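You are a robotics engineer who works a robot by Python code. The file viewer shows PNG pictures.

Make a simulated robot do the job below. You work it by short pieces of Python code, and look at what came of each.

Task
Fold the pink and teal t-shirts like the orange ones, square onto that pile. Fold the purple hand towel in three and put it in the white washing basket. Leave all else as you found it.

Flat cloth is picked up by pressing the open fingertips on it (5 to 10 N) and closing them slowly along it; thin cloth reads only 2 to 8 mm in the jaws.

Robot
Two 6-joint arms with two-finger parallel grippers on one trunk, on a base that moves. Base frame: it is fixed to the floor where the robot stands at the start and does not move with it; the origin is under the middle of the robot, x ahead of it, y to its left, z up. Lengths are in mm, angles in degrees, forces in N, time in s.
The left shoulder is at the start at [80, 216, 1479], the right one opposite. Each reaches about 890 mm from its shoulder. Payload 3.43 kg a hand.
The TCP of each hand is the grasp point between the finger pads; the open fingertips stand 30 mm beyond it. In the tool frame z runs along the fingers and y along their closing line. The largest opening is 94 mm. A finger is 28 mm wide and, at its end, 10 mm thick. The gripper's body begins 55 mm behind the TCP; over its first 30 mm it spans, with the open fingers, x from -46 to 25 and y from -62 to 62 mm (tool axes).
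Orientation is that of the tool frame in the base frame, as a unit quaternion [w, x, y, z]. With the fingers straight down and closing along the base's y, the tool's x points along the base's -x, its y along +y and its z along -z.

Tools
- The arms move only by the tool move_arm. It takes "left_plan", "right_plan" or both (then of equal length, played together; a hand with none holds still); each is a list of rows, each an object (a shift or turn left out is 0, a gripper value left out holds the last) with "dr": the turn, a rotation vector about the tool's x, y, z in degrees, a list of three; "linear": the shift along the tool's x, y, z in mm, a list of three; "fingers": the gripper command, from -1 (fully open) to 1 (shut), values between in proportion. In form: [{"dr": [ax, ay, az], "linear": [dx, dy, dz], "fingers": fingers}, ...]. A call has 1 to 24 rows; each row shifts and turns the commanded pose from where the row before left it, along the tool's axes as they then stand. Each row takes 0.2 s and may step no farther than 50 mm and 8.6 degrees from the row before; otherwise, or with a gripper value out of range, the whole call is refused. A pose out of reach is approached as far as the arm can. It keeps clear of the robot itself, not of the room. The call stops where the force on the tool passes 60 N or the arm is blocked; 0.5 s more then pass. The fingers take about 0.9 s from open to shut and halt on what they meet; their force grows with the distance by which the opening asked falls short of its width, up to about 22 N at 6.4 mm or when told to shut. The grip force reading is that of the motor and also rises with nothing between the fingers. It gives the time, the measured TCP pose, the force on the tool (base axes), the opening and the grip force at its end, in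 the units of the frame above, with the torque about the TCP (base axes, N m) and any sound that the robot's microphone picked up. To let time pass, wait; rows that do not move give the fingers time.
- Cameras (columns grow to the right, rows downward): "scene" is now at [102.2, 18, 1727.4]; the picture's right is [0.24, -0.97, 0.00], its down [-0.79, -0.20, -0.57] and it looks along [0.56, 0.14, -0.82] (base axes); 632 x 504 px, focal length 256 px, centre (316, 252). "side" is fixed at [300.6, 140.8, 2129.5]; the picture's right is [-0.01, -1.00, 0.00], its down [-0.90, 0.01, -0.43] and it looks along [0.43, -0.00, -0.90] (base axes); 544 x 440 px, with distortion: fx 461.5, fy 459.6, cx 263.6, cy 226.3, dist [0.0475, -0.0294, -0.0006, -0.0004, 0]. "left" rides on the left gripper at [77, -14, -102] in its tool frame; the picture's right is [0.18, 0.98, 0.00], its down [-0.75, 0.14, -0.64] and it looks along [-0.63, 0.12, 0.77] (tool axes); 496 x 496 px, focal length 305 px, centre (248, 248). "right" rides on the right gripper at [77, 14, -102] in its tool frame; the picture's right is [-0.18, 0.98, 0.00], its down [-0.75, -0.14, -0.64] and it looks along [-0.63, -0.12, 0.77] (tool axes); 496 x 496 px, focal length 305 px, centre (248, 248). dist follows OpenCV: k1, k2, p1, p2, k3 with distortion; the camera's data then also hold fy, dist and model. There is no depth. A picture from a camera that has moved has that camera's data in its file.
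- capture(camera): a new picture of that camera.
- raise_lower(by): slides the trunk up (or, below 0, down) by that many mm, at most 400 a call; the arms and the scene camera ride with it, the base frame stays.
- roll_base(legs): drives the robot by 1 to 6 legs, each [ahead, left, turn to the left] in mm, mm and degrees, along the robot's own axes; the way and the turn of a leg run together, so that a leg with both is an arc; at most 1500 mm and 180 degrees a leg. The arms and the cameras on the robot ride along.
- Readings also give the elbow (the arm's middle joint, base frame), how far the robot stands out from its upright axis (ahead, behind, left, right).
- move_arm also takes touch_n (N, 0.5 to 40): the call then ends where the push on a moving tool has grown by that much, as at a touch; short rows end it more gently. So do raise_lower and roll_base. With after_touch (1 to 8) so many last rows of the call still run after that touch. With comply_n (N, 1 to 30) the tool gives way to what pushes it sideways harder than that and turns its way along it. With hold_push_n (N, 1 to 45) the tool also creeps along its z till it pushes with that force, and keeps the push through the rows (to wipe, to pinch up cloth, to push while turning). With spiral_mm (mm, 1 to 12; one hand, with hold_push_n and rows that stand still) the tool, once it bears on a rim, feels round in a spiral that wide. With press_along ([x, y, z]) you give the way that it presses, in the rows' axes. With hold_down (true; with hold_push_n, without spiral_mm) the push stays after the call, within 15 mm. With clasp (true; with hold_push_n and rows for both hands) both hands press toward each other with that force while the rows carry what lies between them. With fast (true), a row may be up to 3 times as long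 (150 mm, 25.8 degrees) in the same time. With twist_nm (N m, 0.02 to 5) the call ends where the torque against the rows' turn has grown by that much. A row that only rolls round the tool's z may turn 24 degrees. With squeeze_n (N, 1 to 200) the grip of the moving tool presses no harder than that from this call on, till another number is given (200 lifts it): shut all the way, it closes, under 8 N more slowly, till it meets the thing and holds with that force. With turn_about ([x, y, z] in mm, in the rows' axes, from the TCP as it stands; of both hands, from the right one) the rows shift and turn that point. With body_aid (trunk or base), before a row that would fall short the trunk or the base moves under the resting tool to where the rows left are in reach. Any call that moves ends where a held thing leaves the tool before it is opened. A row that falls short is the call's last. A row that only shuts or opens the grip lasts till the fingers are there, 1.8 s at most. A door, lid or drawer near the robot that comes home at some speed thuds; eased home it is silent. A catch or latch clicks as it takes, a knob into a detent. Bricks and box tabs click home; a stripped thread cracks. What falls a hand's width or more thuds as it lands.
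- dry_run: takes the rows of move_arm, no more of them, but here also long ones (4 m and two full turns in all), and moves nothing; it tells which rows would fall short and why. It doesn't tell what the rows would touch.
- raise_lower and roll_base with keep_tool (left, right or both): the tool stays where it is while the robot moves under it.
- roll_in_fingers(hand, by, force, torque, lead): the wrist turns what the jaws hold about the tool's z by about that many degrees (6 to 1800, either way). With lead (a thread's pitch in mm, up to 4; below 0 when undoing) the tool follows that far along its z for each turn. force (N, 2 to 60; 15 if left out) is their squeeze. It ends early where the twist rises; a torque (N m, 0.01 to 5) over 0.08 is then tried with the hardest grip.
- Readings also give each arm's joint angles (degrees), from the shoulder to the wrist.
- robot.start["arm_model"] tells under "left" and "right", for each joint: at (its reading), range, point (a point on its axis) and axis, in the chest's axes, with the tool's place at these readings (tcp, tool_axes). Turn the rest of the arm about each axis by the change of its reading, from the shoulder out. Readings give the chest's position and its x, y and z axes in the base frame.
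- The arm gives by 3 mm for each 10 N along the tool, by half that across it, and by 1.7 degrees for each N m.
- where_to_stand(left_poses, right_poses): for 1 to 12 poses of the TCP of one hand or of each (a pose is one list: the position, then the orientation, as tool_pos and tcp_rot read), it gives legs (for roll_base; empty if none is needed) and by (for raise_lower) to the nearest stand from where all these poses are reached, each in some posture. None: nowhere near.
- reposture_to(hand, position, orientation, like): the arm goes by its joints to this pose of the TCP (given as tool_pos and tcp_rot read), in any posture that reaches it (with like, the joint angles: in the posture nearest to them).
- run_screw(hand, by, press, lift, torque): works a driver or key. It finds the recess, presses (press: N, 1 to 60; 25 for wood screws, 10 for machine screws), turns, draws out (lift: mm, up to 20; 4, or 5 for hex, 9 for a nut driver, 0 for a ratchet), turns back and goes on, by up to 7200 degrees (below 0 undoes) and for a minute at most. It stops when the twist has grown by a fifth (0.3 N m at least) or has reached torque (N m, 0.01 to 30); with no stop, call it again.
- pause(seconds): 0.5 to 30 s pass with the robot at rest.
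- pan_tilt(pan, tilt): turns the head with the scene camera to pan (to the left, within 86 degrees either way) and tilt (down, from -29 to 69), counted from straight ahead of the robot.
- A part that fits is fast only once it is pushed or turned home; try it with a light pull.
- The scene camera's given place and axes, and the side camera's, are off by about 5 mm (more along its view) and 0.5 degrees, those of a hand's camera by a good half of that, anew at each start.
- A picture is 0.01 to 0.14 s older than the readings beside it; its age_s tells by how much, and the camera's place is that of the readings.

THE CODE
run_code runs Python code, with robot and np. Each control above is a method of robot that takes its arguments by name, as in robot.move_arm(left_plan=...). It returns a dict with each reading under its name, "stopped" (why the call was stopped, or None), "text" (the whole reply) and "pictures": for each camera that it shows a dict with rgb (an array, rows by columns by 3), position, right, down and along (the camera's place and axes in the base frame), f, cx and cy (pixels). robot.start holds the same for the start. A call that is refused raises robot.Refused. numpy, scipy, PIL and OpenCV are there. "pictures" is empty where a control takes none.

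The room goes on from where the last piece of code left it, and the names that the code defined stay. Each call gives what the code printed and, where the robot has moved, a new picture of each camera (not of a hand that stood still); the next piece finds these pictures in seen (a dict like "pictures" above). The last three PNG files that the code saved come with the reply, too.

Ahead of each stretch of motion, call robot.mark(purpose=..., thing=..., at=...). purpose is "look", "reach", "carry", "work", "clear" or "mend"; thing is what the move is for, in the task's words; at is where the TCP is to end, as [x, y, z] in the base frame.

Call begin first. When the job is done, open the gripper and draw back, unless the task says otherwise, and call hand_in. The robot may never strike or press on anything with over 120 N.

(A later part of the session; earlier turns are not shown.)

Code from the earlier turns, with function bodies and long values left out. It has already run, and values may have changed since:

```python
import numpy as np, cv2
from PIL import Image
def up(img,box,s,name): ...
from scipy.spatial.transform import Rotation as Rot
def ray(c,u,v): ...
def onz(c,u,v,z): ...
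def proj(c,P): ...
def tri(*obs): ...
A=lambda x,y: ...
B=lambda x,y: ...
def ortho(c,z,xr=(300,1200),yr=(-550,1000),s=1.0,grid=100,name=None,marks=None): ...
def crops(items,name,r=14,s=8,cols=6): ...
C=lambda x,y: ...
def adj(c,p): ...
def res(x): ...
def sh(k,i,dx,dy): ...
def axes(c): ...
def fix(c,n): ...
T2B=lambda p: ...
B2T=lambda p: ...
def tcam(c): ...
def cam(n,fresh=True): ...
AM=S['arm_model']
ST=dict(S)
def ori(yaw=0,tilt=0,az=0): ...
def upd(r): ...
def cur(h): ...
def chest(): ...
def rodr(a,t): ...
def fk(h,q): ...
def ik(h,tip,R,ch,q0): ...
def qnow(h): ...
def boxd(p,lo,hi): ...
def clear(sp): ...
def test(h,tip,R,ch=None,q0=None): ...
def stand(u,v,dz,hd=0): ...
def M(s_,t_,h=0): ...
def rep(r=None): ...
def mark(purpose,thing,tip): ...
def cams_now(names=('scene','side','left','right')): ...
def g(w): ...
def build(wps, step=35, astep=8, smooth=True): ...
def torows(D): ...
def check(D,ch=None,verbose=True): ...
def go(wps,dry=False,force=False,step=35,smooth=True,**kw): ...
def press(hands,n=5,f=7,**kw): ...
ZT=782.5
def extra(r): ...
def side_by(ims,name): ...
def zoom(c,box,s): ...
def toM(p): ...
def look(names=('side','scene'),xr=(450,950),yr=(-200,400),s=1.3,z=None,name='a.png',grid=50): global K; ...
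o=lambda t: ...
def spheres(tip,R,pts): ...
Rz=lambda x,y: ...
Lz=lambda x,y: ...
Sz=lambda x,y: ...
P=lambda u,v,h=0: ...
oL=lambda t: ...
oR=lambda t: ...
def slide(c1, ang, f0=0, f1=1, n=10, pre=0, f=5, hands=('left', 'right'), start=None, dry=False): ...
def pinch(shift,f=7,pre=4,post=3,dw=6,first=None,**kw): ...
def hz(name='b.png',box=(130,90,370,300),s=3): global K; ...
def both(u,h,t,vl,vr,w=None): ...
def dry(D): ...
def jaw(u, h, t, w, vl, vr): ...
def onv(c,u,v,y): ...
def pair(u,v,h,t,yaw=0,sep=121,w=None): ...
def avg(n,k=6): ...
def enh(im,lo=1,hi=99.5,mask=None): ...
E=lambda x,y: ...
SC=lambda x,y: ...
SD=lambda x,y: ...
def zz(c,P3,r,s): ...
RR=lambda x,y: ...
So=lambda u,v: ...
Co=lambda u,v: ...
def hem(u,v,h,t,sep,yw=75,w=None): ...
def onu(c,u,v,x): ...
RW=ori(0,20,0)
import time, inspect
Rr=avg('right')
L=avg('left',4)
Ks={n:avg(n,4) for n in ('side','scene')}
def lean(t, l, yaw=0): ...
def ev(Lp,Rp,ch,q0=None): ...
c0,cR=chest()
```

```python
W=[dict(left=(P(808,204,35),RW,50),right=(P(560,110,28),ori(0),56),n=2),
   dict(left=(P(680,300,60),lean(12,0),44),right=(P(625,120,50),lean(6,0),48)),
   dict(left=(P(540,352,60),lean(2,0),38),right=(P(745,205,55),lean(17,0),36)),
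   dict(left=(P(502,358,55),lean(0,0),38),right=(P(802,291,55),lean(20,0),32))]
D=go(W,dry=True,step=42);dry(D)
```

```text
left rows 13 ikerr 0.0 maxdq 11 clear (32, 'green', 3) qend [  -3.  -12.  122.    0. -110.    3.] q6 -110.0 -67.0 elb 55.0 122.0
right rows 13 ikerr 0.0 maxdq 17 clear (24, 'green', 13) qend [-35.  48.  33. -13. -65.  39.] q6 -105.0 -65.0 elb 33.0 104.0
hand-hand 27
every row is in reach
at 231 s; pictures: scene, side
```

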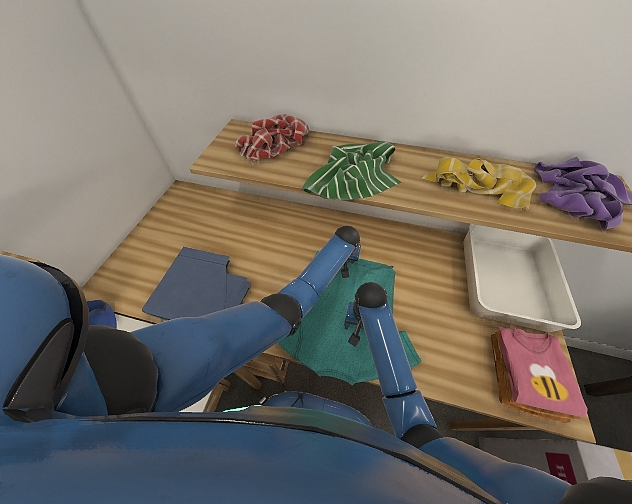

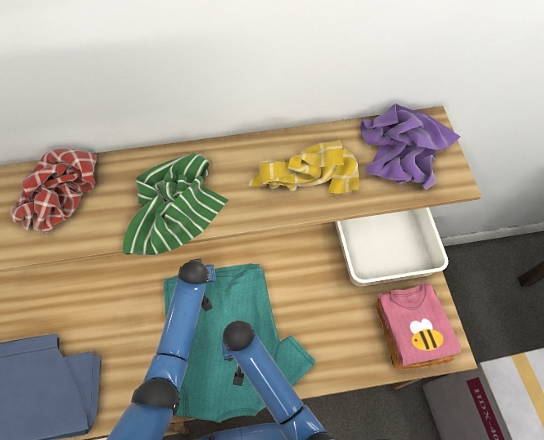

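```python
ch=(c0+[0,0,-45],cR)
seq=[((500,341,2,0,0),(802,277,4,20,0)),((501,325,42,0,3),(802,272,14,20,10)),((503,290,80,0,6),(802,262,22,20,22)),((505,250,92,0,9),(803,250,23,20,35)),((506,222,88,0,10),(803,238,17,20,45))]
for a,b in seq:
    o_,hh=ev((P(*a[:3]),lean(a[3],a[4])),(P(*b[:3]),lean(b[3],b[4])),ch);print(hh,o_['left'][:3],o_['right'][:3])
for a in [(507,190,68,0,22),(507,163,35,0,28),(507,152,15,0,28)]:
    o_,hh=ev((P(*a[:3]),lean(a[3],a[4])),(P(515,-60,60),lean(0,0)),ch);print(hh,o_['left'][:3],o_['right'][:3])
print(AM['left']['range'])
```

```text
84 (array([  -7.,  -12.,  121.,    0., -109.,    7.]), np.float64(0.0), (77, 'table')) (array([-34.,  46.,  37., -12., -66.,  38.]), np.float64(0.0), (70, 'green'))
86 (array([ -13.,   -9.,  126.,   -3., -115.,   11.]), np.float64(10.7), (114, 'table')) (array([-31.,  38.,  51.,  -2., -68.,  33.]), np.float64(0.0), (64, 'green'))
66 (array([ -22.,   -4.,  129.,   -7., -115.,   18.]), np.float64(58.4), (150, 'table')) (array([-26.,  33.,  61.,  11., -66.,  28.]), np.float64(0.0), (69, 'green'))
52 (array([ -31.,    1.,  126.,  -10., -115.,   24.]), np.float64(81.2), (159, 'table')) (array([-20.,  29.,  63.,  26., -61.,  20.]), np.float64(0.0), (50, 'table'))
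49 (array([ -35.,    3.,  123.,  -11., -115.,   29.]), np.float64(79.9), (154, 'table')) (array([-16.,  27.,  61.,  41., -57.,  11.]), np.float64(0.0), (26, 'table'))
53 (array([ -45.,    9.,  109.,  -21., -115.,   33.]), np.float64(83.7), (118, 'table')) (array([   1.,   -7.,  127.,   -0., -115.,   -1.]), np.float64(26.6), (135, 'table'))
19 (array([ -50.,   12.,   96.,  -23., -115.,   39.]), np.float64(63.0), (76, 'table')) (array([   1.,   -7.,  127.,   -0., -115.,   -1.]), np.float64(26.6), (135, 'table'))
-3 (array([ -50.,   13.,   91.,  -21., -115.,   42.]), np.float64(44.5), (56, 'table')) (array([   1.,   -7.,  127.,   -0., -115.,   -1.]), np.float64(26.6), (135, 'table'))
[[-107.0, 107.0], [-66.0, 124.0], [0.0, 0.0], [2.0, 147.0], [-164.0, 164.0], [-115.0, 115.0], [-172.0, 172.0]]
at 231 s; pictures: none, as the robot has not moved
```

```python
for dz in (0,-25,-45):
    ch=(c0+[0,0,dz],cR);print('dz',dz)
    for a in [(501,325,42,3),(503,290,80,6),(505,250,92,9),(506,222,88,10),(507,190,68,18),(507,163,35,26),(507,152,15,28)]:
        out=[]
        for t in (0,10,20,30,40):
            q,e,c=test('left',P(*a[:3]),lean(t,a[3]),ch,np.array([-20,0,120,0,-110,20.]))
            out.append('%d:%s'%(t,('ok(%d,%d,%d)'%(q[0],q[2],q[4]) if e<1 else 'x%d'%e)))
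        print(a,out)
for dz in (0,-15,-25):
    ch=(c0+[0,0,dz],cR)
    for t in (20,25,30):
        print(dz,t,test('right',P(797+14*np.sin(np.radians(t)),291,14*np.sin(np.radians(t))-1),lean(t,0),ch,np.array([-35,48,33,-13,-65,39.])))
```

```text
dz 0
(501, 325, 42, 3) ['0:ok(-13,119,-109)', '10:ok(-15,124,-97)', '20:ok(-18,127,-84)', '30:ok(-21,127,-69)', '40:ok(-26,126,-55)']
(503, 290, 80, 6) ['0:x11', '10:ok(-25,127,-107)', '20:ok(-29,131,-95)', '30:ok(-34,131,-83)', '40:ok(-40,130,-71)']
(505, 250, 92, 9) ['0:x32', '10:ok(-34,125,-112)', '20:ok(-39,128,-102)', '30:ok(-45,129,-92)', '40:ok(-51,128,-83)']
(506, 222, 88, 10) ['0:x32', '10:ok(-39,121,-113)', '20:ok(-44,124,-104)', '30:ok(-50,126,-95)', '40:ok(-56,125,-86)']
(507, 190, 68, 18) ['0:x32', '10:ok(-47,110,-115)', '20:ok(-52,113,-108)', '30:ok(-57,115,-100)', '40:ok(-62,114,-93)']
(507, 163, 35, 26) ['0:x19', '10:ok(-53,95,-114)', '20:ok(-57,98,-108)', '30:ok(-62,100,-102)', '40:ok(-67,100,-96)']
(507, 152, 15, 28) ['0:x5', '10:ok(-55,88,-111)', '20:ok(-59,91,-106)', '30:ok(-63,93,-100)', '40:ok(-68,93,-95)']
dz -25
(501, 325, 42, 3) ['0:ok(-13,123,-113)', '10:ok(-15,128,-102)', '20:ok(-18,131,-89)', '30:ok(-21,132,-74)', '40:ok(-26,130,-59)']
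(503, 290, 80, 6) ['0:x36', '10:ok(-25,131,-112)', '20:ok(-29,134,-100)', '30:ok(-34,136,-87)', '40:ok(-40,135,-75)']
(505, 250, 92, 9) ['0:x58', '10:x11', '20:ok(-39,132,-107)', '30:ok(-45,133,-96)', '40:ok(-51,133,-86)']
(506, 222, 88, 10) ['0:x58', '10:x14', '20:ok(-44,128,-109)', '30:ok(-50,129,-99)', '40:ok(-56,129,-90)']
(507, 190, 68, 18) ['0:x56', '10:x20', '20:ok(-52,117,-112)', '30:ok(-57,118,-104)', '40:ok(-62,118,-96)']
(507, 163, 35, 26) ['0:x41', '10:x13', '20:ok(-57,102,-112)', '30:ok(-62,104,-105)', '40:ok(-67,105,-99)']
(507, 152, 15, 28) ['0:x27', '10:x2', '20:ok(-59,96,-110)', '30:ok(-63,98,-104)', '40:ok(-68,98,-98)']
dz -45
(501, 325, 42, 3) ['0:x10', '10:ok(-15,131,-106)', '20:ok(-18,134,-92)', '30:ok(-21,135,-78)', '40:ok(-26,134,-63)']
(503, 290, 80, 6) ['0:x58', '10:x4', '20:ok(-29,137,-104)', '30:ok(-34,139,-91)', '40:ok(-40,138,-79)']
(505, 250, 92, 9) ['0:x81', '10:x31', '20:ok(-39,134,-111)', '30:ok(-45,136,-100)', '40:ok(-51,136,-90)']
(506, 222, 88, 10) ['0:x79', '10:x34', '20:ok(-44,130,-112)', '30:ok(-50,132,-103)', '40:ok(-56,132,-93)']
(507, 190, 68, 18) ['0:x76', '10:x38', '20:ok(-52,119,-115)', '30:ok(-57,121,-107)', '40:ok(-62,121,-99)']
(507, 163, 35, 26) ['0:x59', '10:x29', '20:ok(-57,106,-115)', '30:ok(-62,108,-108)', '40:ok(-67,108,-101)']
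(507, 152, 15, 28) ['0:x44', '10:x17', '20:ok(-59,99,-113)', '30:ok(-63,101,-107)', '40:ok(-68,102,-100)']
0 20 (array([-35.,  58.,   3., -15., -45.,  44.]), np.float64(13.0), (69, 'green'))
0 25 (array([-36.,  55.,   7., -21., -43.,  49.]), np.float64(4.5), (69, 'table'))
0 30 (array([-37.,  47.,  23., -24., -47.,  50.]), np.float64(0.0), (58, 'table'))
-15 20 (array([-35.,  58.,   5., -15., -48.,  44.]), np.float64(6.2), (70, 'green'))
-15 25 (array([-36.,  49.,  24., -18., -53.,  45.]), np.float64(0.0), (69, 'table'))
-15 30 (array([-37.,  43.,  33., -22., -53.,  47.]), np.float64(0.0), (58, 'table'))
-25 20 (array([-35.,  56.,  12., -14., -52.,  43.]), np.float64(1.0), (67, 'green'))
-25 25 (array([-36.,  46.,  30., -17., -57.,  43.]), np.float64(0.0), (69, 'table'))
-25 30 (array([-37.,  42.,  37., -21., -56.,  46.]), np.float64(0.0), (58, 'table'))
at 231 s; pictures: none, as the robot has not moved
```

```python
W=[dict(left=(P(808,204,30),RW,50),right=(P(560,110,26),ori(0),56),n=2),
   dict(left=(P(680,300,52),lean(14,0),44),right=(P(622,120,46),lean(6,0),48)),
   dict(left=(P(540,352,54),lean(10,0),38),right=(P(745,205,52),lean(17,0),36)),
   dict(left=(P(503,358,50),lean(8,0),38),right=(P(802,291,50),lean(20,0),32))]
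mark('reach','teal t-shirt',P(503,358,3))
r=go(W,step=42)
L=avg('left',4);Rr=avg('right',4)
side_by([ortho(L,ZT+3,xr=(420,620),yr=(250,450),s=4,grid=20),ortho(Rr,ZT+3,xr=(700,900),yr=(180,380),s=4,grid=20)],'a.png')
```

```text
left rows 13 ikerr 0.0 maxdq 11 clear (39, 'green', 3) qend [  -4.  -17.  125.   -1. -100.    4.] q6 -100.0 -67.0 elb 55.0 125.0
right rows 13 ikerr 0.0 maxdq 18 clear (28, 'green', 13) qend [-35.  49.  31. -13. -63.  39.] q6 -105.0 -63.0 elb 31.0 103.0
hand-hand 27
Traceback (most recent call last):
  File "code96", line 6, in <module>
    r=go(W,step=42)
  File "code9", line 59, in go
    r=upd(robot.move_arm(**{h+'_plan':rows[h][a:b] for h in rows},**kw))
          ~~~~~~~~~~~~~~^^^^^^^^^^^^^^^^^^^^^^^^^^^^^^^^^^^^^^^^^^^^^^^
Refused: row 5 steps farther than a row can; nothing moved
at 231 s; pictures: scene, side
```

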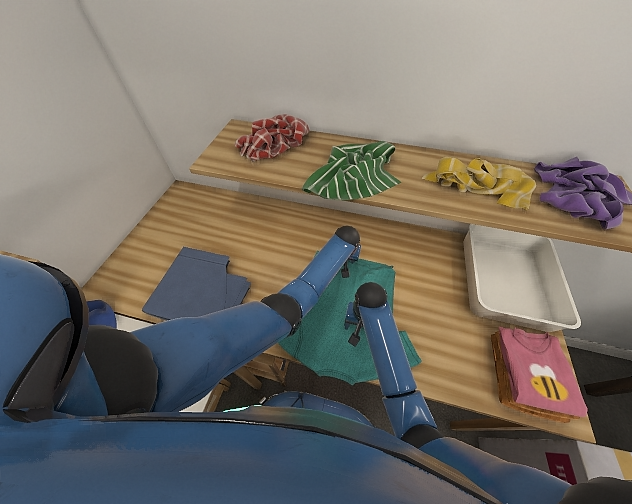

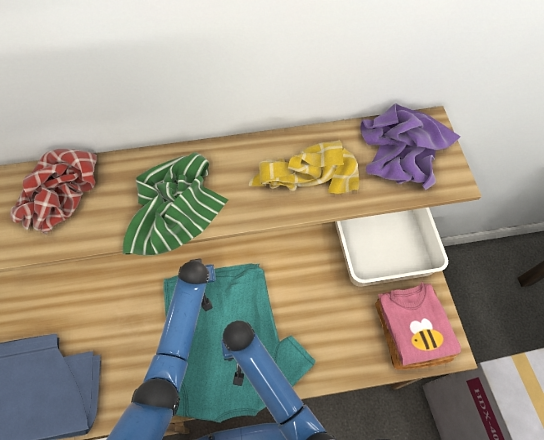

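```python
r=go(W,step=35)
L=avg('left',4);Rr=avg('right',4)
side_by([ortho(L,ZT+3,xr=(420,620),yr=(250,450),s=4,grid=20),ortho(Rr,ZT+3,xr=(700,900),yr=(180,380),s=4,grid=20)],'a.png')
```

```text
left rows 15 ikerr 0.0 maxdq 9 clear (39, 'green', 3) qend [  -4.  -17.  125.   -1. -100.    4.] q6 -100.0 -67.0 elb 55.0 125.0
right rows 15 ikerr 0.0 maxdq 19 clear (28, 'green', 15) qend [-35.  49.  31. -13. -63.  39.] q6 -105.0 -63.0 elb 31.0 103.0
hand-hand 26
  > left joints allow a turn about the tool's z of: [170.0, -160.0]
  > right joints allow a turn about the tool's z of: [130.0, -210.0]
left tip [502.6 357.1 833.3] z [ 0.14  0.01 -0.99] y [-0.    1.    0.01] w 37.4 g 0.0 F [ 0.   0.2 -0.3] q [  -4.  -17.  126.   -1. -100.    4.]
right tip [801.6 291.6 830.8] z [ 0.34 -0.   -0.94] y [0. 1. 0.] w 31.8 g 0.1 F [-1.2 -0.2  1.6] q [-35.  49.  30. -13. -63.  40.]
chest [ 151.  159. 1359.] t 234.9
at 235 s; pictures: scene, right, left, side, a.png
```

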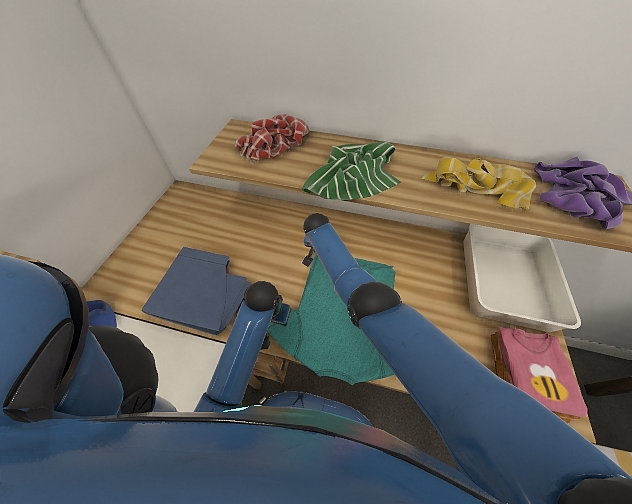

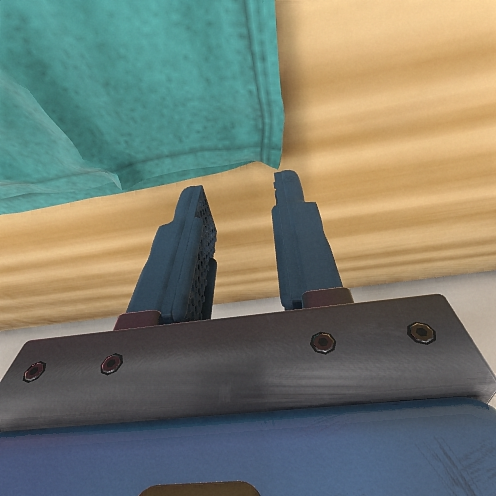

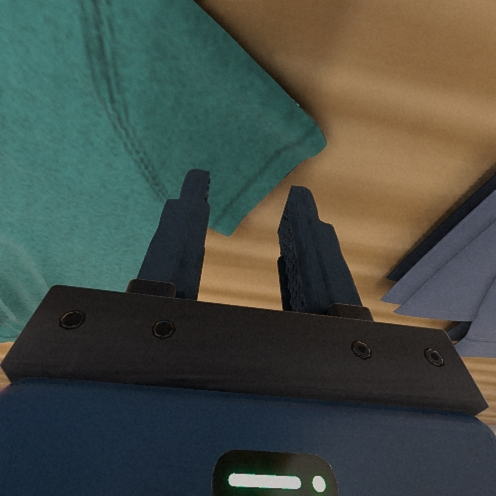

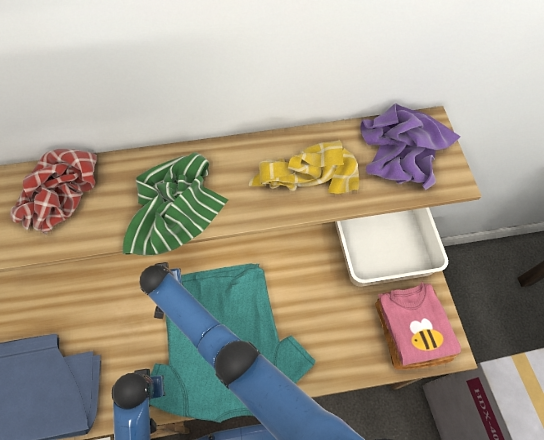

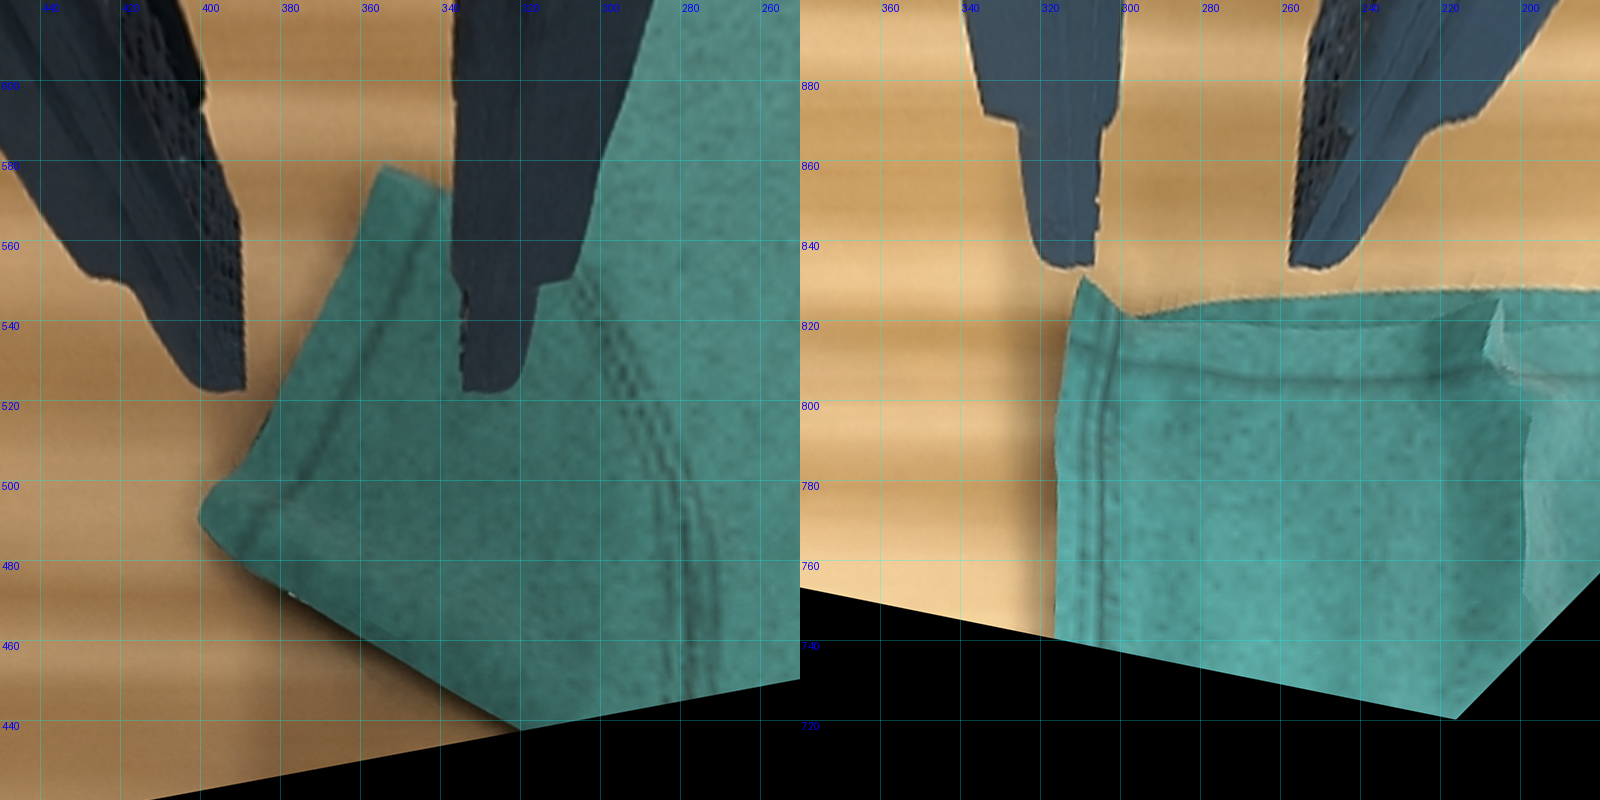

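```python
r=upd(robot.raise_lower(by=-35));rep(r)
r=go([dict(left=(P(498,364,2.8),lean(8,0),38),right=(P(802,293,5.6),lean(20,0),32),n=2)],smooth=False)
r=pinch({'left':[0,-17],'right':[0,-14]},f=7,pre=5,post=3)
hz()
```

```text
left tip [503.  357.6 798.6] z [ 0.14  0.01 -0.99] y [-0.    1.    0.01] w 37.4 g 0.1 F [-2.   0.2  1.4] q [  -4.  -17.  126.   -1. -100.    4.]
right tip [801.3 291.7 795.5] z [ 0.34 -0.   -0.94] y [0. 1. 0.] w 31.8 g 0.0 F [0.5 0.7 0.9] q [-35.  49.  30. -13. -63.  40.]
chest [ 150.  159. 1324.] t 236.0
left rows 2 ikerr 0.0 maxdq 1 clear (78, 'table', 2) qend [ -3. -19. 124.  -0. -97.   2.] q6 -100.0 -97.0 elb 124.0 125.0
right rows 2 ikerr 0.0 maxdq 3 clear (62, 'green', 0) qend [-35.  51.  24. -13. -59.  41.] q6 -63.0 -59.0 elb 24.0 30.0
hand-hand 105
  > left joints allow a turn about the tool's z of: [170.0, -170.0]
  > right joints allow a turn about the tool's z of: [130.0, -210.0]
left tip [497.7 363.5 784.7] z [ 0.14 -0.   -0.99] y [-0.  1. -0.] w 37.4 g 0.0 F [-0.2  1.   1.4] q [ -2. -19. 124.  -0. -97.   3.]
right tip [801.9 293.2 788.1] z [ 0.34 -0.   -0.94] y [-0.01  1.   -0.01] w 31.8 g 0.0 F [ 0.5 -0.3  1.2] q [-36.  51.  24. -14. -60.  40.]
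chest [ 151.  159. 1324.] t 236.9
  > left_mean force: [-2.13, 2.4, 8.11]
  > right_mean force: [-0.5, 0.98, 6.6]
left tip [497.  347.  784.1] z [ 0.14 -0.   -0.99] y [-0.  1. -0.] w 3.1 g 17.5 F [-0.9  2.6  6.6] q [ -6. -19. 124.  -1. -97.   6.]
right tip [802.5 280.5 787. ] z [ 0.35  0.   -0.94] y [-0.01  1.   -0.  ] w 3.5 g 11.1 F [-1.1  0.5  8.2] q [-34.  47.  32. -13. -62.  38.]
chest [ 150.  159. 1324.] t 239.9
at 240 s; pictures: scene, right, left, side, b.png
```

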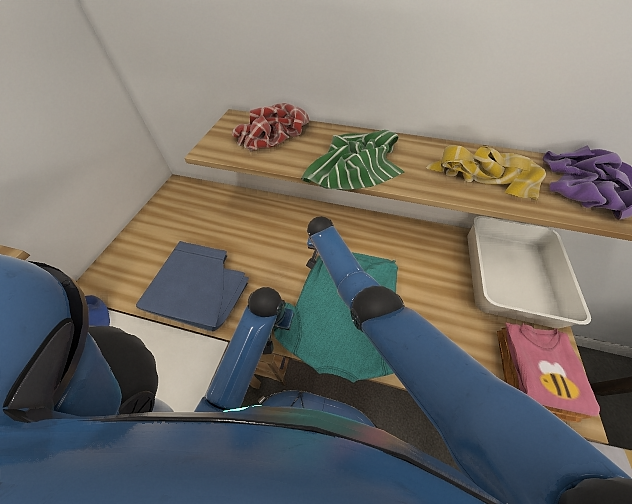

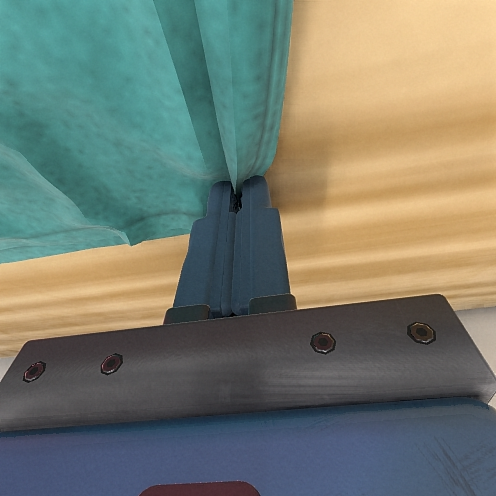

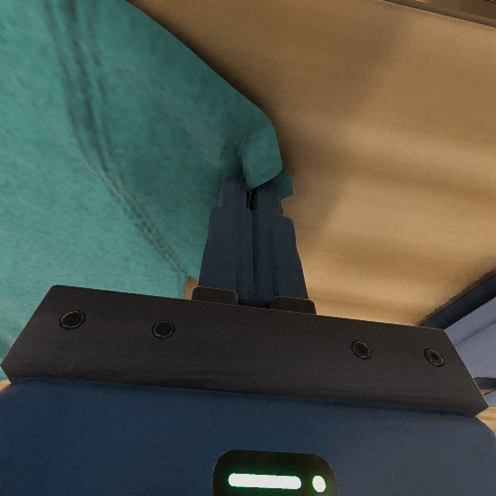

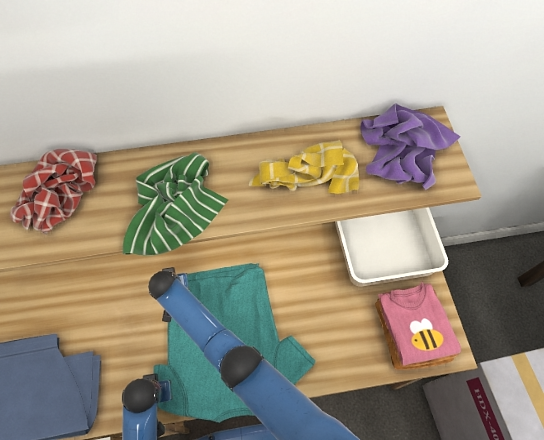

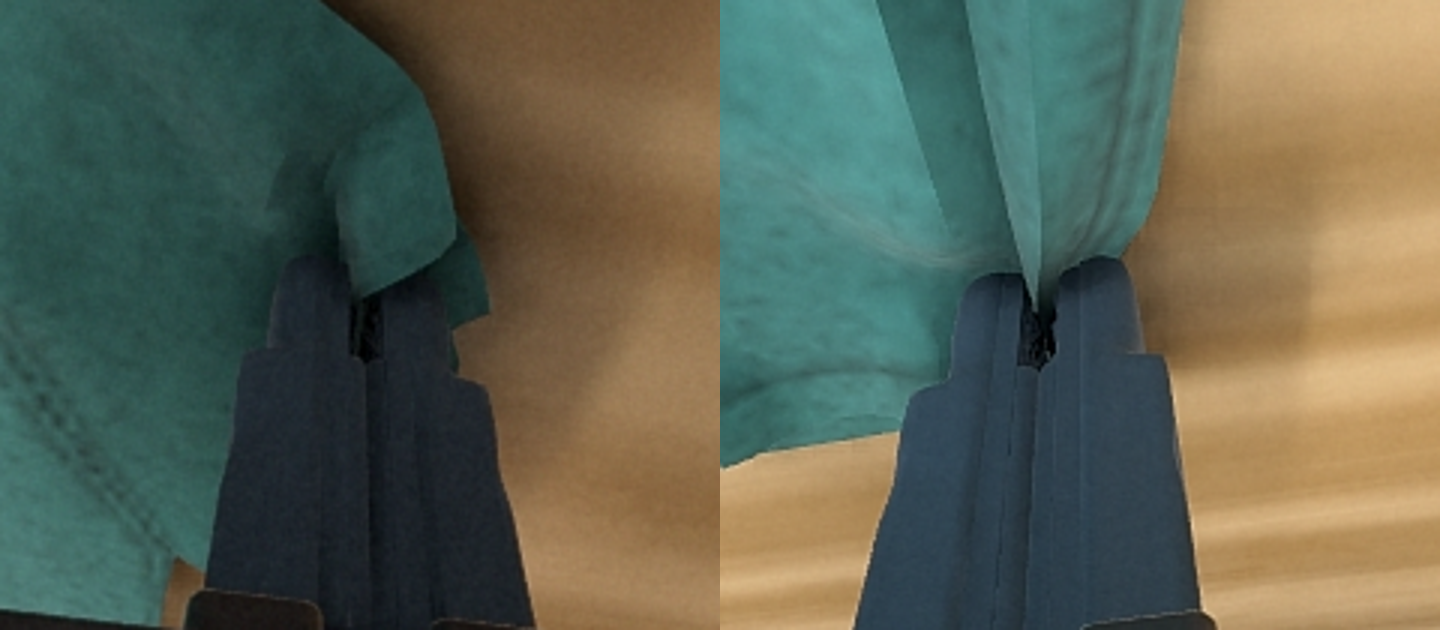

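```python
seq=[((500,335,38,14,2),(802,275,16,20,8)),((503,298,80,20,5),(802,264,26,20,20)),((505,255,96,23,8),(803,248,28,20,33)),((506,220,92,24,10),(803,231,21,20,44))]
W=[dict(left=(P(*a[:3]),lean(a[3],a[4])),right=(P(*b[:3]),lean(b[3],b[4])),n=3) for a,b in seq]
mark('work','teal t-shirt',P(506,220,92))
r=go(W)
L=avg('left',3);Rr=avg('right',3)
side_by([Image.fromarray(L['rgb']).resize((800,800),Image.BICUBIC),Image.fromarray(Rr['rgb']).resize((800,800),Image.BICUBIC)],'b.png')
look(xr=(370,870),yr=(-130,430),s=1.6,z=ZT+5)
```

```text
left rows 12 ikerr 0.0 maxdq 5 clear (77, 'table', 0) qend [ -47.  -11.  130.  -25. -108.   34.] q6 -108.0 -97.0 elb 124.0 136.0
right rows 12 ikerr 0.0 maxdq 6 clear (32, 'table', 12) qend [-15.  27.  60.  40. -57.  10.] q6 -66.0 -57.0 elb 31.0 62.0
hand-hand 64
  > left joints allow a turn about the tool's z of: [200.0, -130.0]
  > right joints allow a turn about the tool's z of: [160.0, -180.0]
left tip [506.6 219.8 872.1] z [ 0.4   0.15 -0.9 ] y [0.   0.99 0.17] w 3.5 g 10.7 F [-1.9  1.9 -1. ] q [ -47.  -11.  130.  -25. -107.   34.]
right tip [802.1 229.9 799.6] z [ 0.34  0.65 -0.68] y [0.   0.72 0.69] w 3.5 g 10.0 F [-1.  -0.7  2.9] q [-15.  26.  60.  40. -57.  10.]
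chest [ 151.  159. 1324.] t 242.9
at 243 s; pictures: scene, right, left, side, b.png, a.png
```

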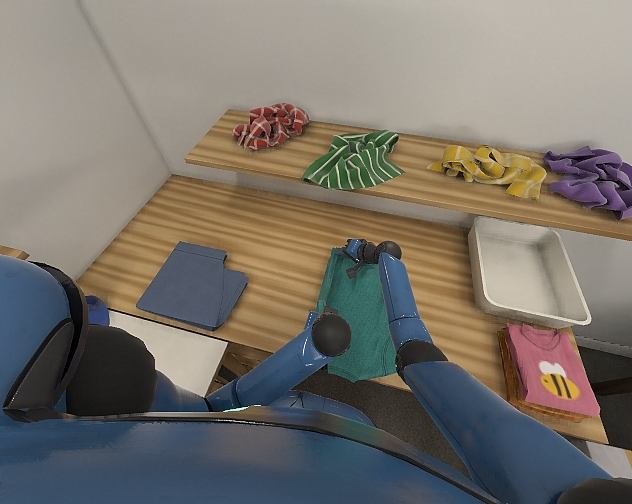

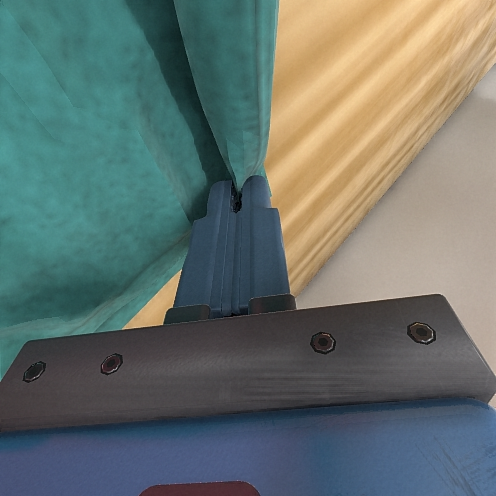

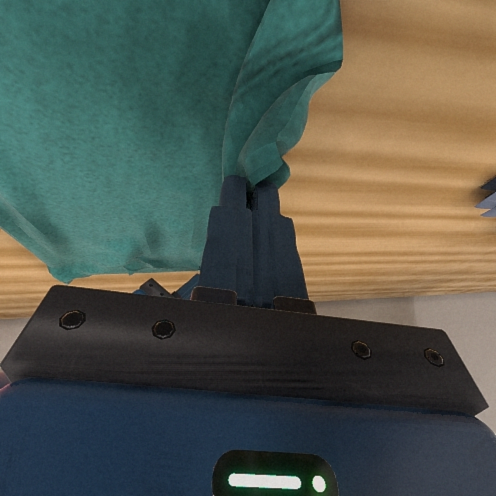

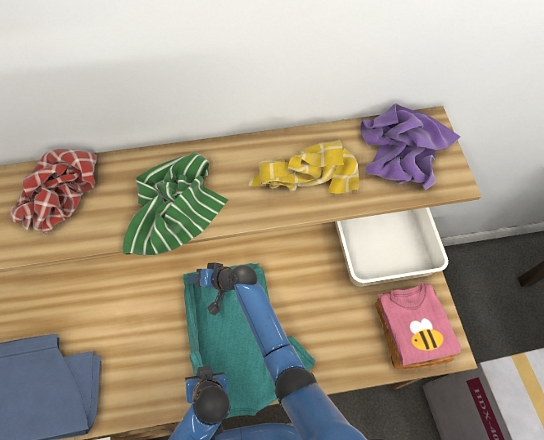

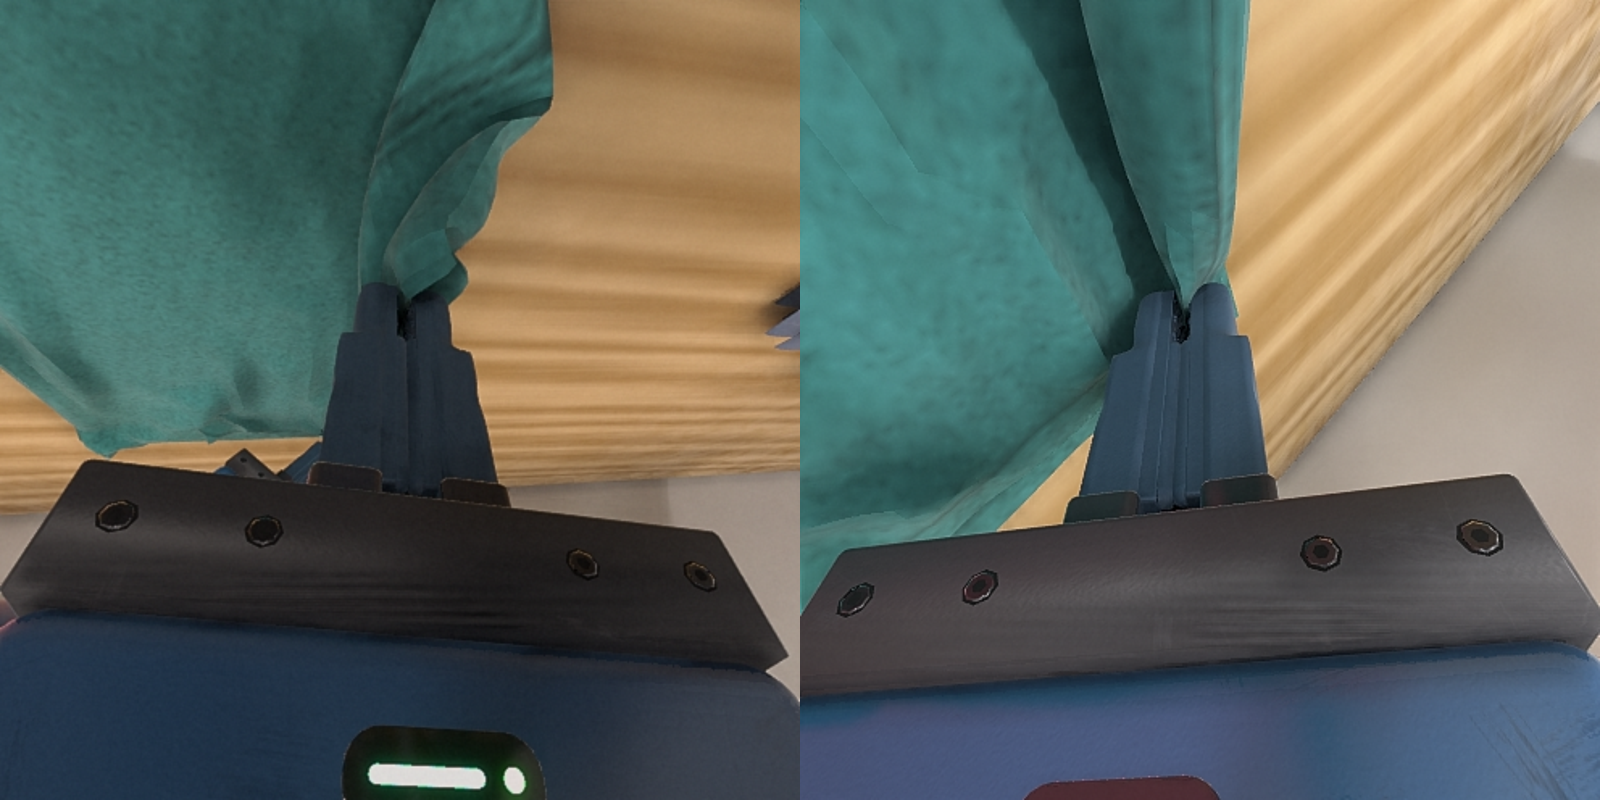

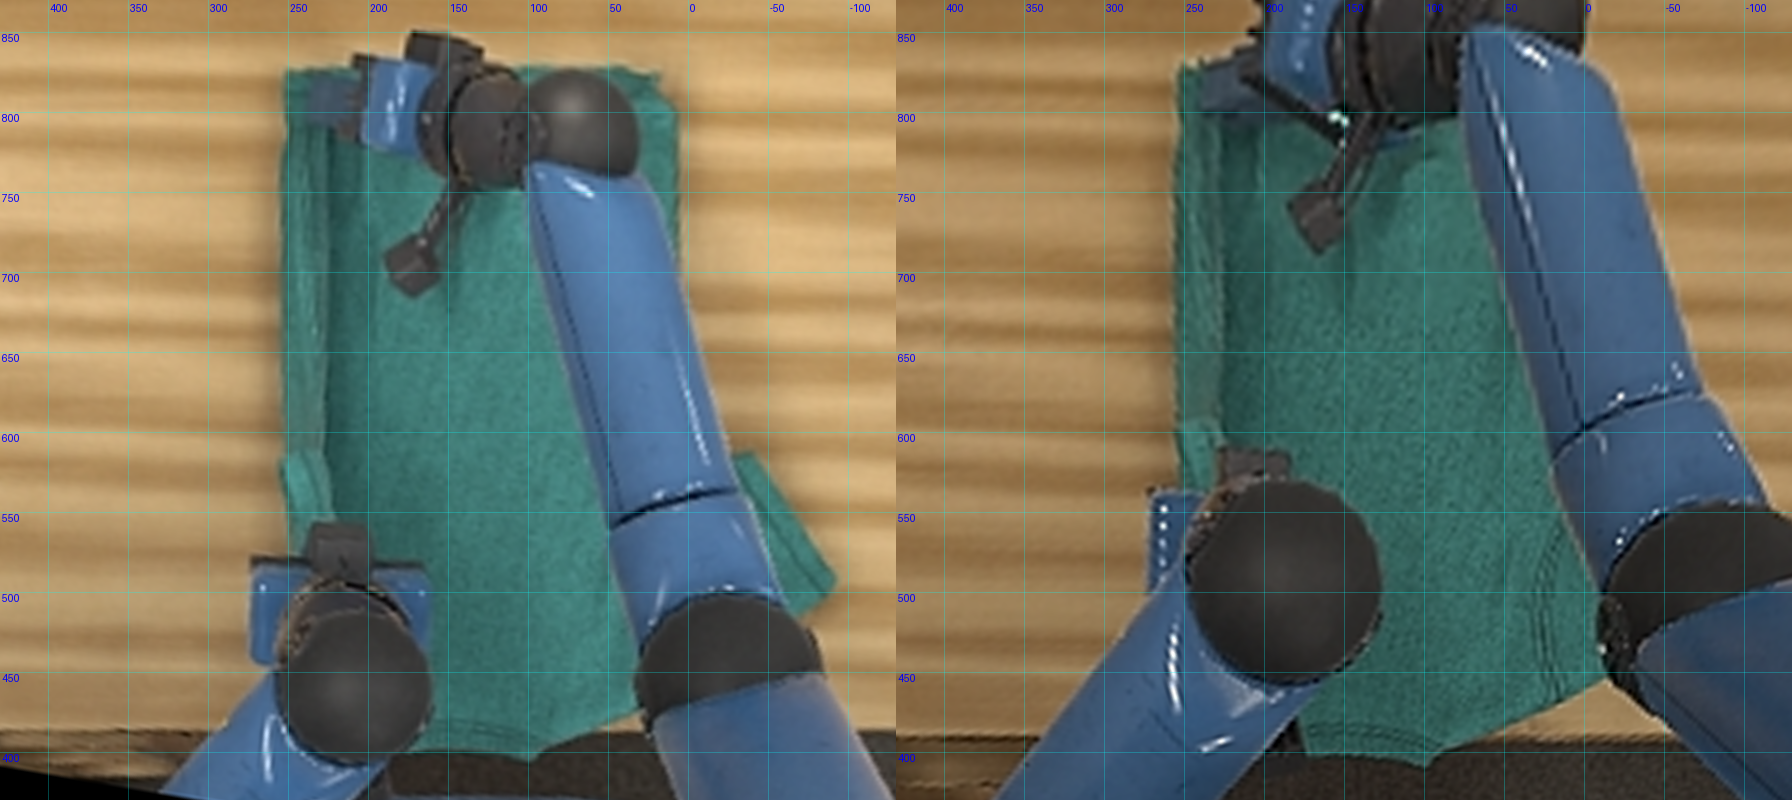

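```python
ch=chest()
for a,b in [((507,180,68,28,4),(803,227,20,20,47)),((507,165,48,30,2),(803,225,19,20,48)),((507,152,28,32,0),(803,224,19,20,48)),((507,152,28,38,6),(803,224,19,20,48)),((507,148,18,36,4),(803,224,19,20,48))]:
    o_,hh=ev((P(*a[:3]),lean(a[3],a[4])),(P(*b[:3]),lean(b[3],b[4])),ch);print(hh,o_['left'][:3],o_['right'][:3])
```

```text
51 (array([-52., -12., 126., -24., -98.,  44.]), np.float64(0.0), (130, 'table')) (array([-14.,  26.,  59.,  44., -57.,   7.]), np.float64(0.0), (25, 'table'))
53 (array([-54., -13., 122., -25., -92.,  48.]), np.float64(0.0), (107, 'table')) (array([-13.,  26.,  59.,  46., -57.,   6.]), np.float64(0.0), (22, 'table'))
59 (array([-56., -13., 118., -26., -86.,  53.]), np.float64(0.0), (85, 'table')) (array([-13.,  26.,  59.,  46., -57.,   6.]), np.float64(0.0), (22, 'table'))
60 (array([-61., -13., 115., -36., -87.,  56.]), np.float64(0.0), (75, 'table')) (array([-13.,  26.,  59.,  46., -57.,   6.]), np.float64(0.0), (22, 'table'))
61 (array([-60., -12., 114., -33., -86.,  57.]), np.float64(0.0), (70, 'table')) (array([-13.,  26.,  59.,  46., -57.,   6.]), np.float64(0.0), (22, 'table'))
at 243 s; pictures: none, as the robot has not moved
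```

```python
for t,l in ((32,15),(32,22),(36,25)):
    o_,hh=ev((P(511,147,20),lean(t,l)),(P(803,224,19),lean(20,48)),ch);print(t,l,hh,o_['left'][:3])
seq=[((508,182,70,28,13),(803,227,20,20,46)),((510,158,42,31,17),(803,225,19,20,47)),((511,147,21,32,20),(803,224,19,20,48))]
W=[dict(left=(P(*a[:3]),lean(a[3],a[4])),right=(P(*b[:3]),lean(b[3],b[4])),n=2) for a,b in seq]
D=go(W,dry=True);dry(D)
```

```text
32 15 18 (array([-61.,  -5., 108., -35., -97.,  50.]), np.float64(0.0), (69, 'table'))
32 22 -2 (array([ -63.,   -2.,  104.,  -39., -101.,   48.]), np.float64(0.0), (60, 'table'))
36 25 3 (array([ -65.,   -3.,  102.,  -43., -100.,   49.]), np.float64(0.0), (52, 'table'))
left rows 6 ikerr 0.0 maxdq 5 clear (63, 'table', 6) qend [ -62.   -3.  105.  -38. -100.   49.] q6 -107.0 -100.0 elb 105.0 130.0
right rows 6 ikerr 0.0 maxdq 2 clear (22, 'table', 6) qend [-13.  26.  59.  46. -57.   6.] q6 -57.0 -57.0 elb 59.0 60.0
hand-hand 3
left hand would fall short: row 5, 6 (row 5: the arm would meet the robot's body; short by 14.0 mm and 2.0 degrees; no clear posture reaches the last pose from here; it does with the base -71.0 mm ahead and -71.0 to the left; it does with the tool turned by [-13.0, 1.0, -7.0] degrees about the base axes; with body_aid the robot looks for a place from which the rows are in reach)
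at 243 s; pictures: scene, side
```

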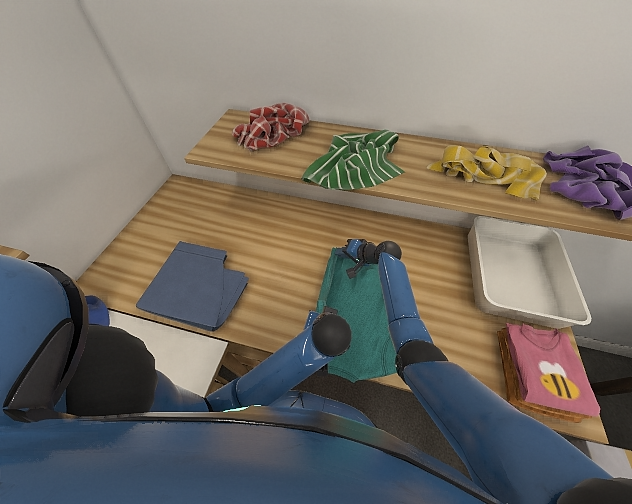

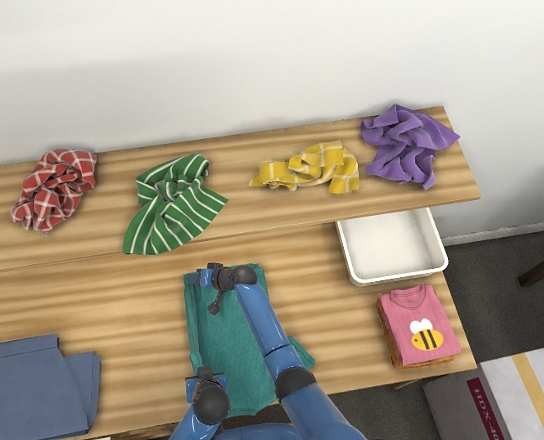

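```python
for t,l in ((28,10),(24,10),(22,16),(28,13)):
    seq=[((508,182,70,26,10),(803,227,20,20,46)),((510,158,42,t,l),(803,225,19,20,47)),((511,147,21,t,l),(803,224,19,20,48))]
    W=[dict(left=(P(*a[:3]),lean(a[3],a[4])),right=(P(*b[:3]),lean(b[3],b[4])),n=2) for a,b in seq]
    print('---',t,l);D=go(W,dry=True);dry(D)
```

```text
--- 28 10
left rows 6 ikerr 0.0 maxdq 4 clear (78, 'table', 6) qend [-57.  -6. 111. -29. -96.  49.] q6 -107.0 -96.0 elb 111.0 130.0
right rows 6 ikerr 0.0 maxdq 2 clear (22, 'table', 6) qend [-13.  26.  59.  46. -57.   6.] q6 -57.0 -57.0 elb 59.0 60.0
hand-hand 28
every row is in reach
--- 24 10
left rows 6 ikerr 0.0 maxdq 4 clear (81, 'table', 6) qend [-55.  -5. 111. -25. -99.  47.] q6 -107.0 -99.0 elb 111.0 130.0
right rows 6 ikerr 0.0 maxdq 2 clear (22, 'table', 6) qend [-13.  26.  59.  46. -57.   6.] q6 -57.0 -57.0 elb 59.0 60.0
hand-hand 26
every row is in reach
--- 22 16
left rows 6 ikerr 0.0 maxdq 6 clear (75, 'table', 6) qend [ -56.   -1.  107.  -28. -104.   46.] q6 -107.0 -104.0 elb 107.0 130.0
right rows 6 ikerr 0.0 maxdq 2 clear (22, 'table', 6) qend [-13.  26.  59.  46. -57.   6.] q6 -57.0 -57.0 elb 59.0 60.0
hand-hand 3
every row is in reach
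--- 28 13
left rows 6 ikerr 0.0 maxdq 4 clear (75, 'table', 6) qend [-58.  -5. 110. -31. -98.  49.] q6 -107.0 -98.0 elb 110.0 130.0
right rows 6 ikerr 0.0 maxdq 2 clear (22, 'table', 6) qend [-13.  26.  59.  46. -57.   6.] q6 -57.0 -57.0 elb 59.0 60.0
hand-hand 18
every row is in reach
at 243 s; pictures: scene, side
```

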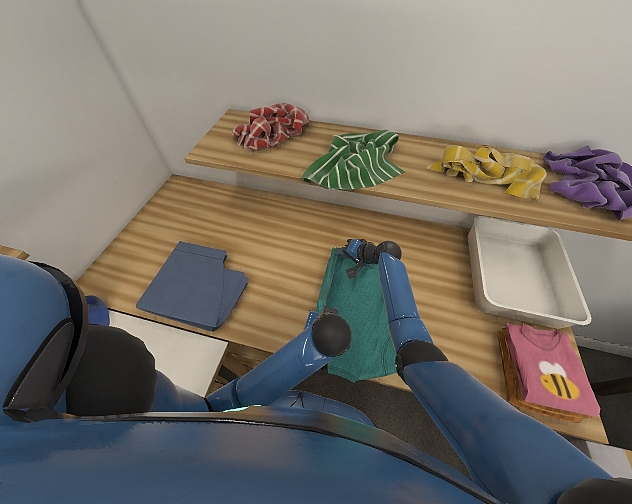

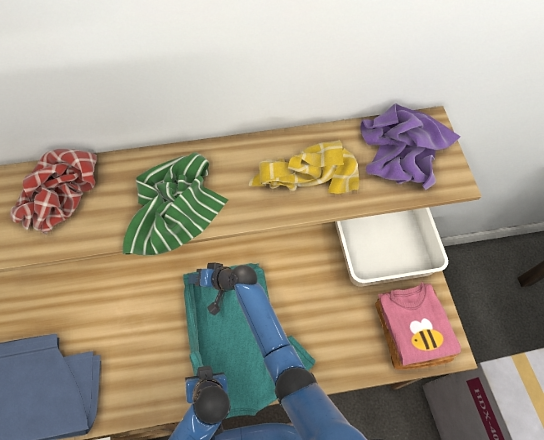

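```python
t,l=24,10
seq=[((508,182,70,24,10),(803,227,20,20,46)),((509,158,42,t,l),(803,225,19,20,47)),((510,148,21,t,l),(803,224,19,20,48))]
W=[dict(left=(P(*a[:3]),lean(a[3],a[4])),right=(P(*b[:3]),lean(b[3],b[4])),n=2) for a,b in seq]
mark('work','teal t-shirt',P(510,148,21))
r=go(W)
look(xr=(370,870),yr=(-130,430),s=1.6,z=ZT+5)
```

```text
left rows 6 ikerr 0.0 maxdq 4 clear (81, 'table', 6) qend [-55.  -5. 111. -25. -99.  47.] q6 -107.0 -99.0 elb 111.0 130.0
right rows 6 ikerr 0.0 maxdq 2 clear (22, 'table', 6) qend [-13.  26.  59.  46. -57.   6.] q6 -57.0 -57.0 elb 59.0 60.0
hand-hand 27
  > left joints allow a turn about the tool's z of: [220.0, -90.0]
  > right joints allow a turn about the tool's z of: [160.0, -170.0]
left tip [510.2 148.5 803.3] z [ 0.41  0.17 -0.9 ] y [-0.01  0.98  0.18] w 3.5 g 11.4 F [-1.2  0.7  2.2] q [-55.  -5. 111. -26. -99.  48.]
right tip [803.3 224.  801.8] z [ 0.34  0.7  -0.63] y [0.   0.67 0.74] w 3.1 g 11.0 F [-1.6  0.2  2. ] q [-13.  26.  59.  46. -57.   6.]
chest [ 151.  159. 1324.] t 244.7
at 245 s; pictures: scene, right, left, side, a.png
```

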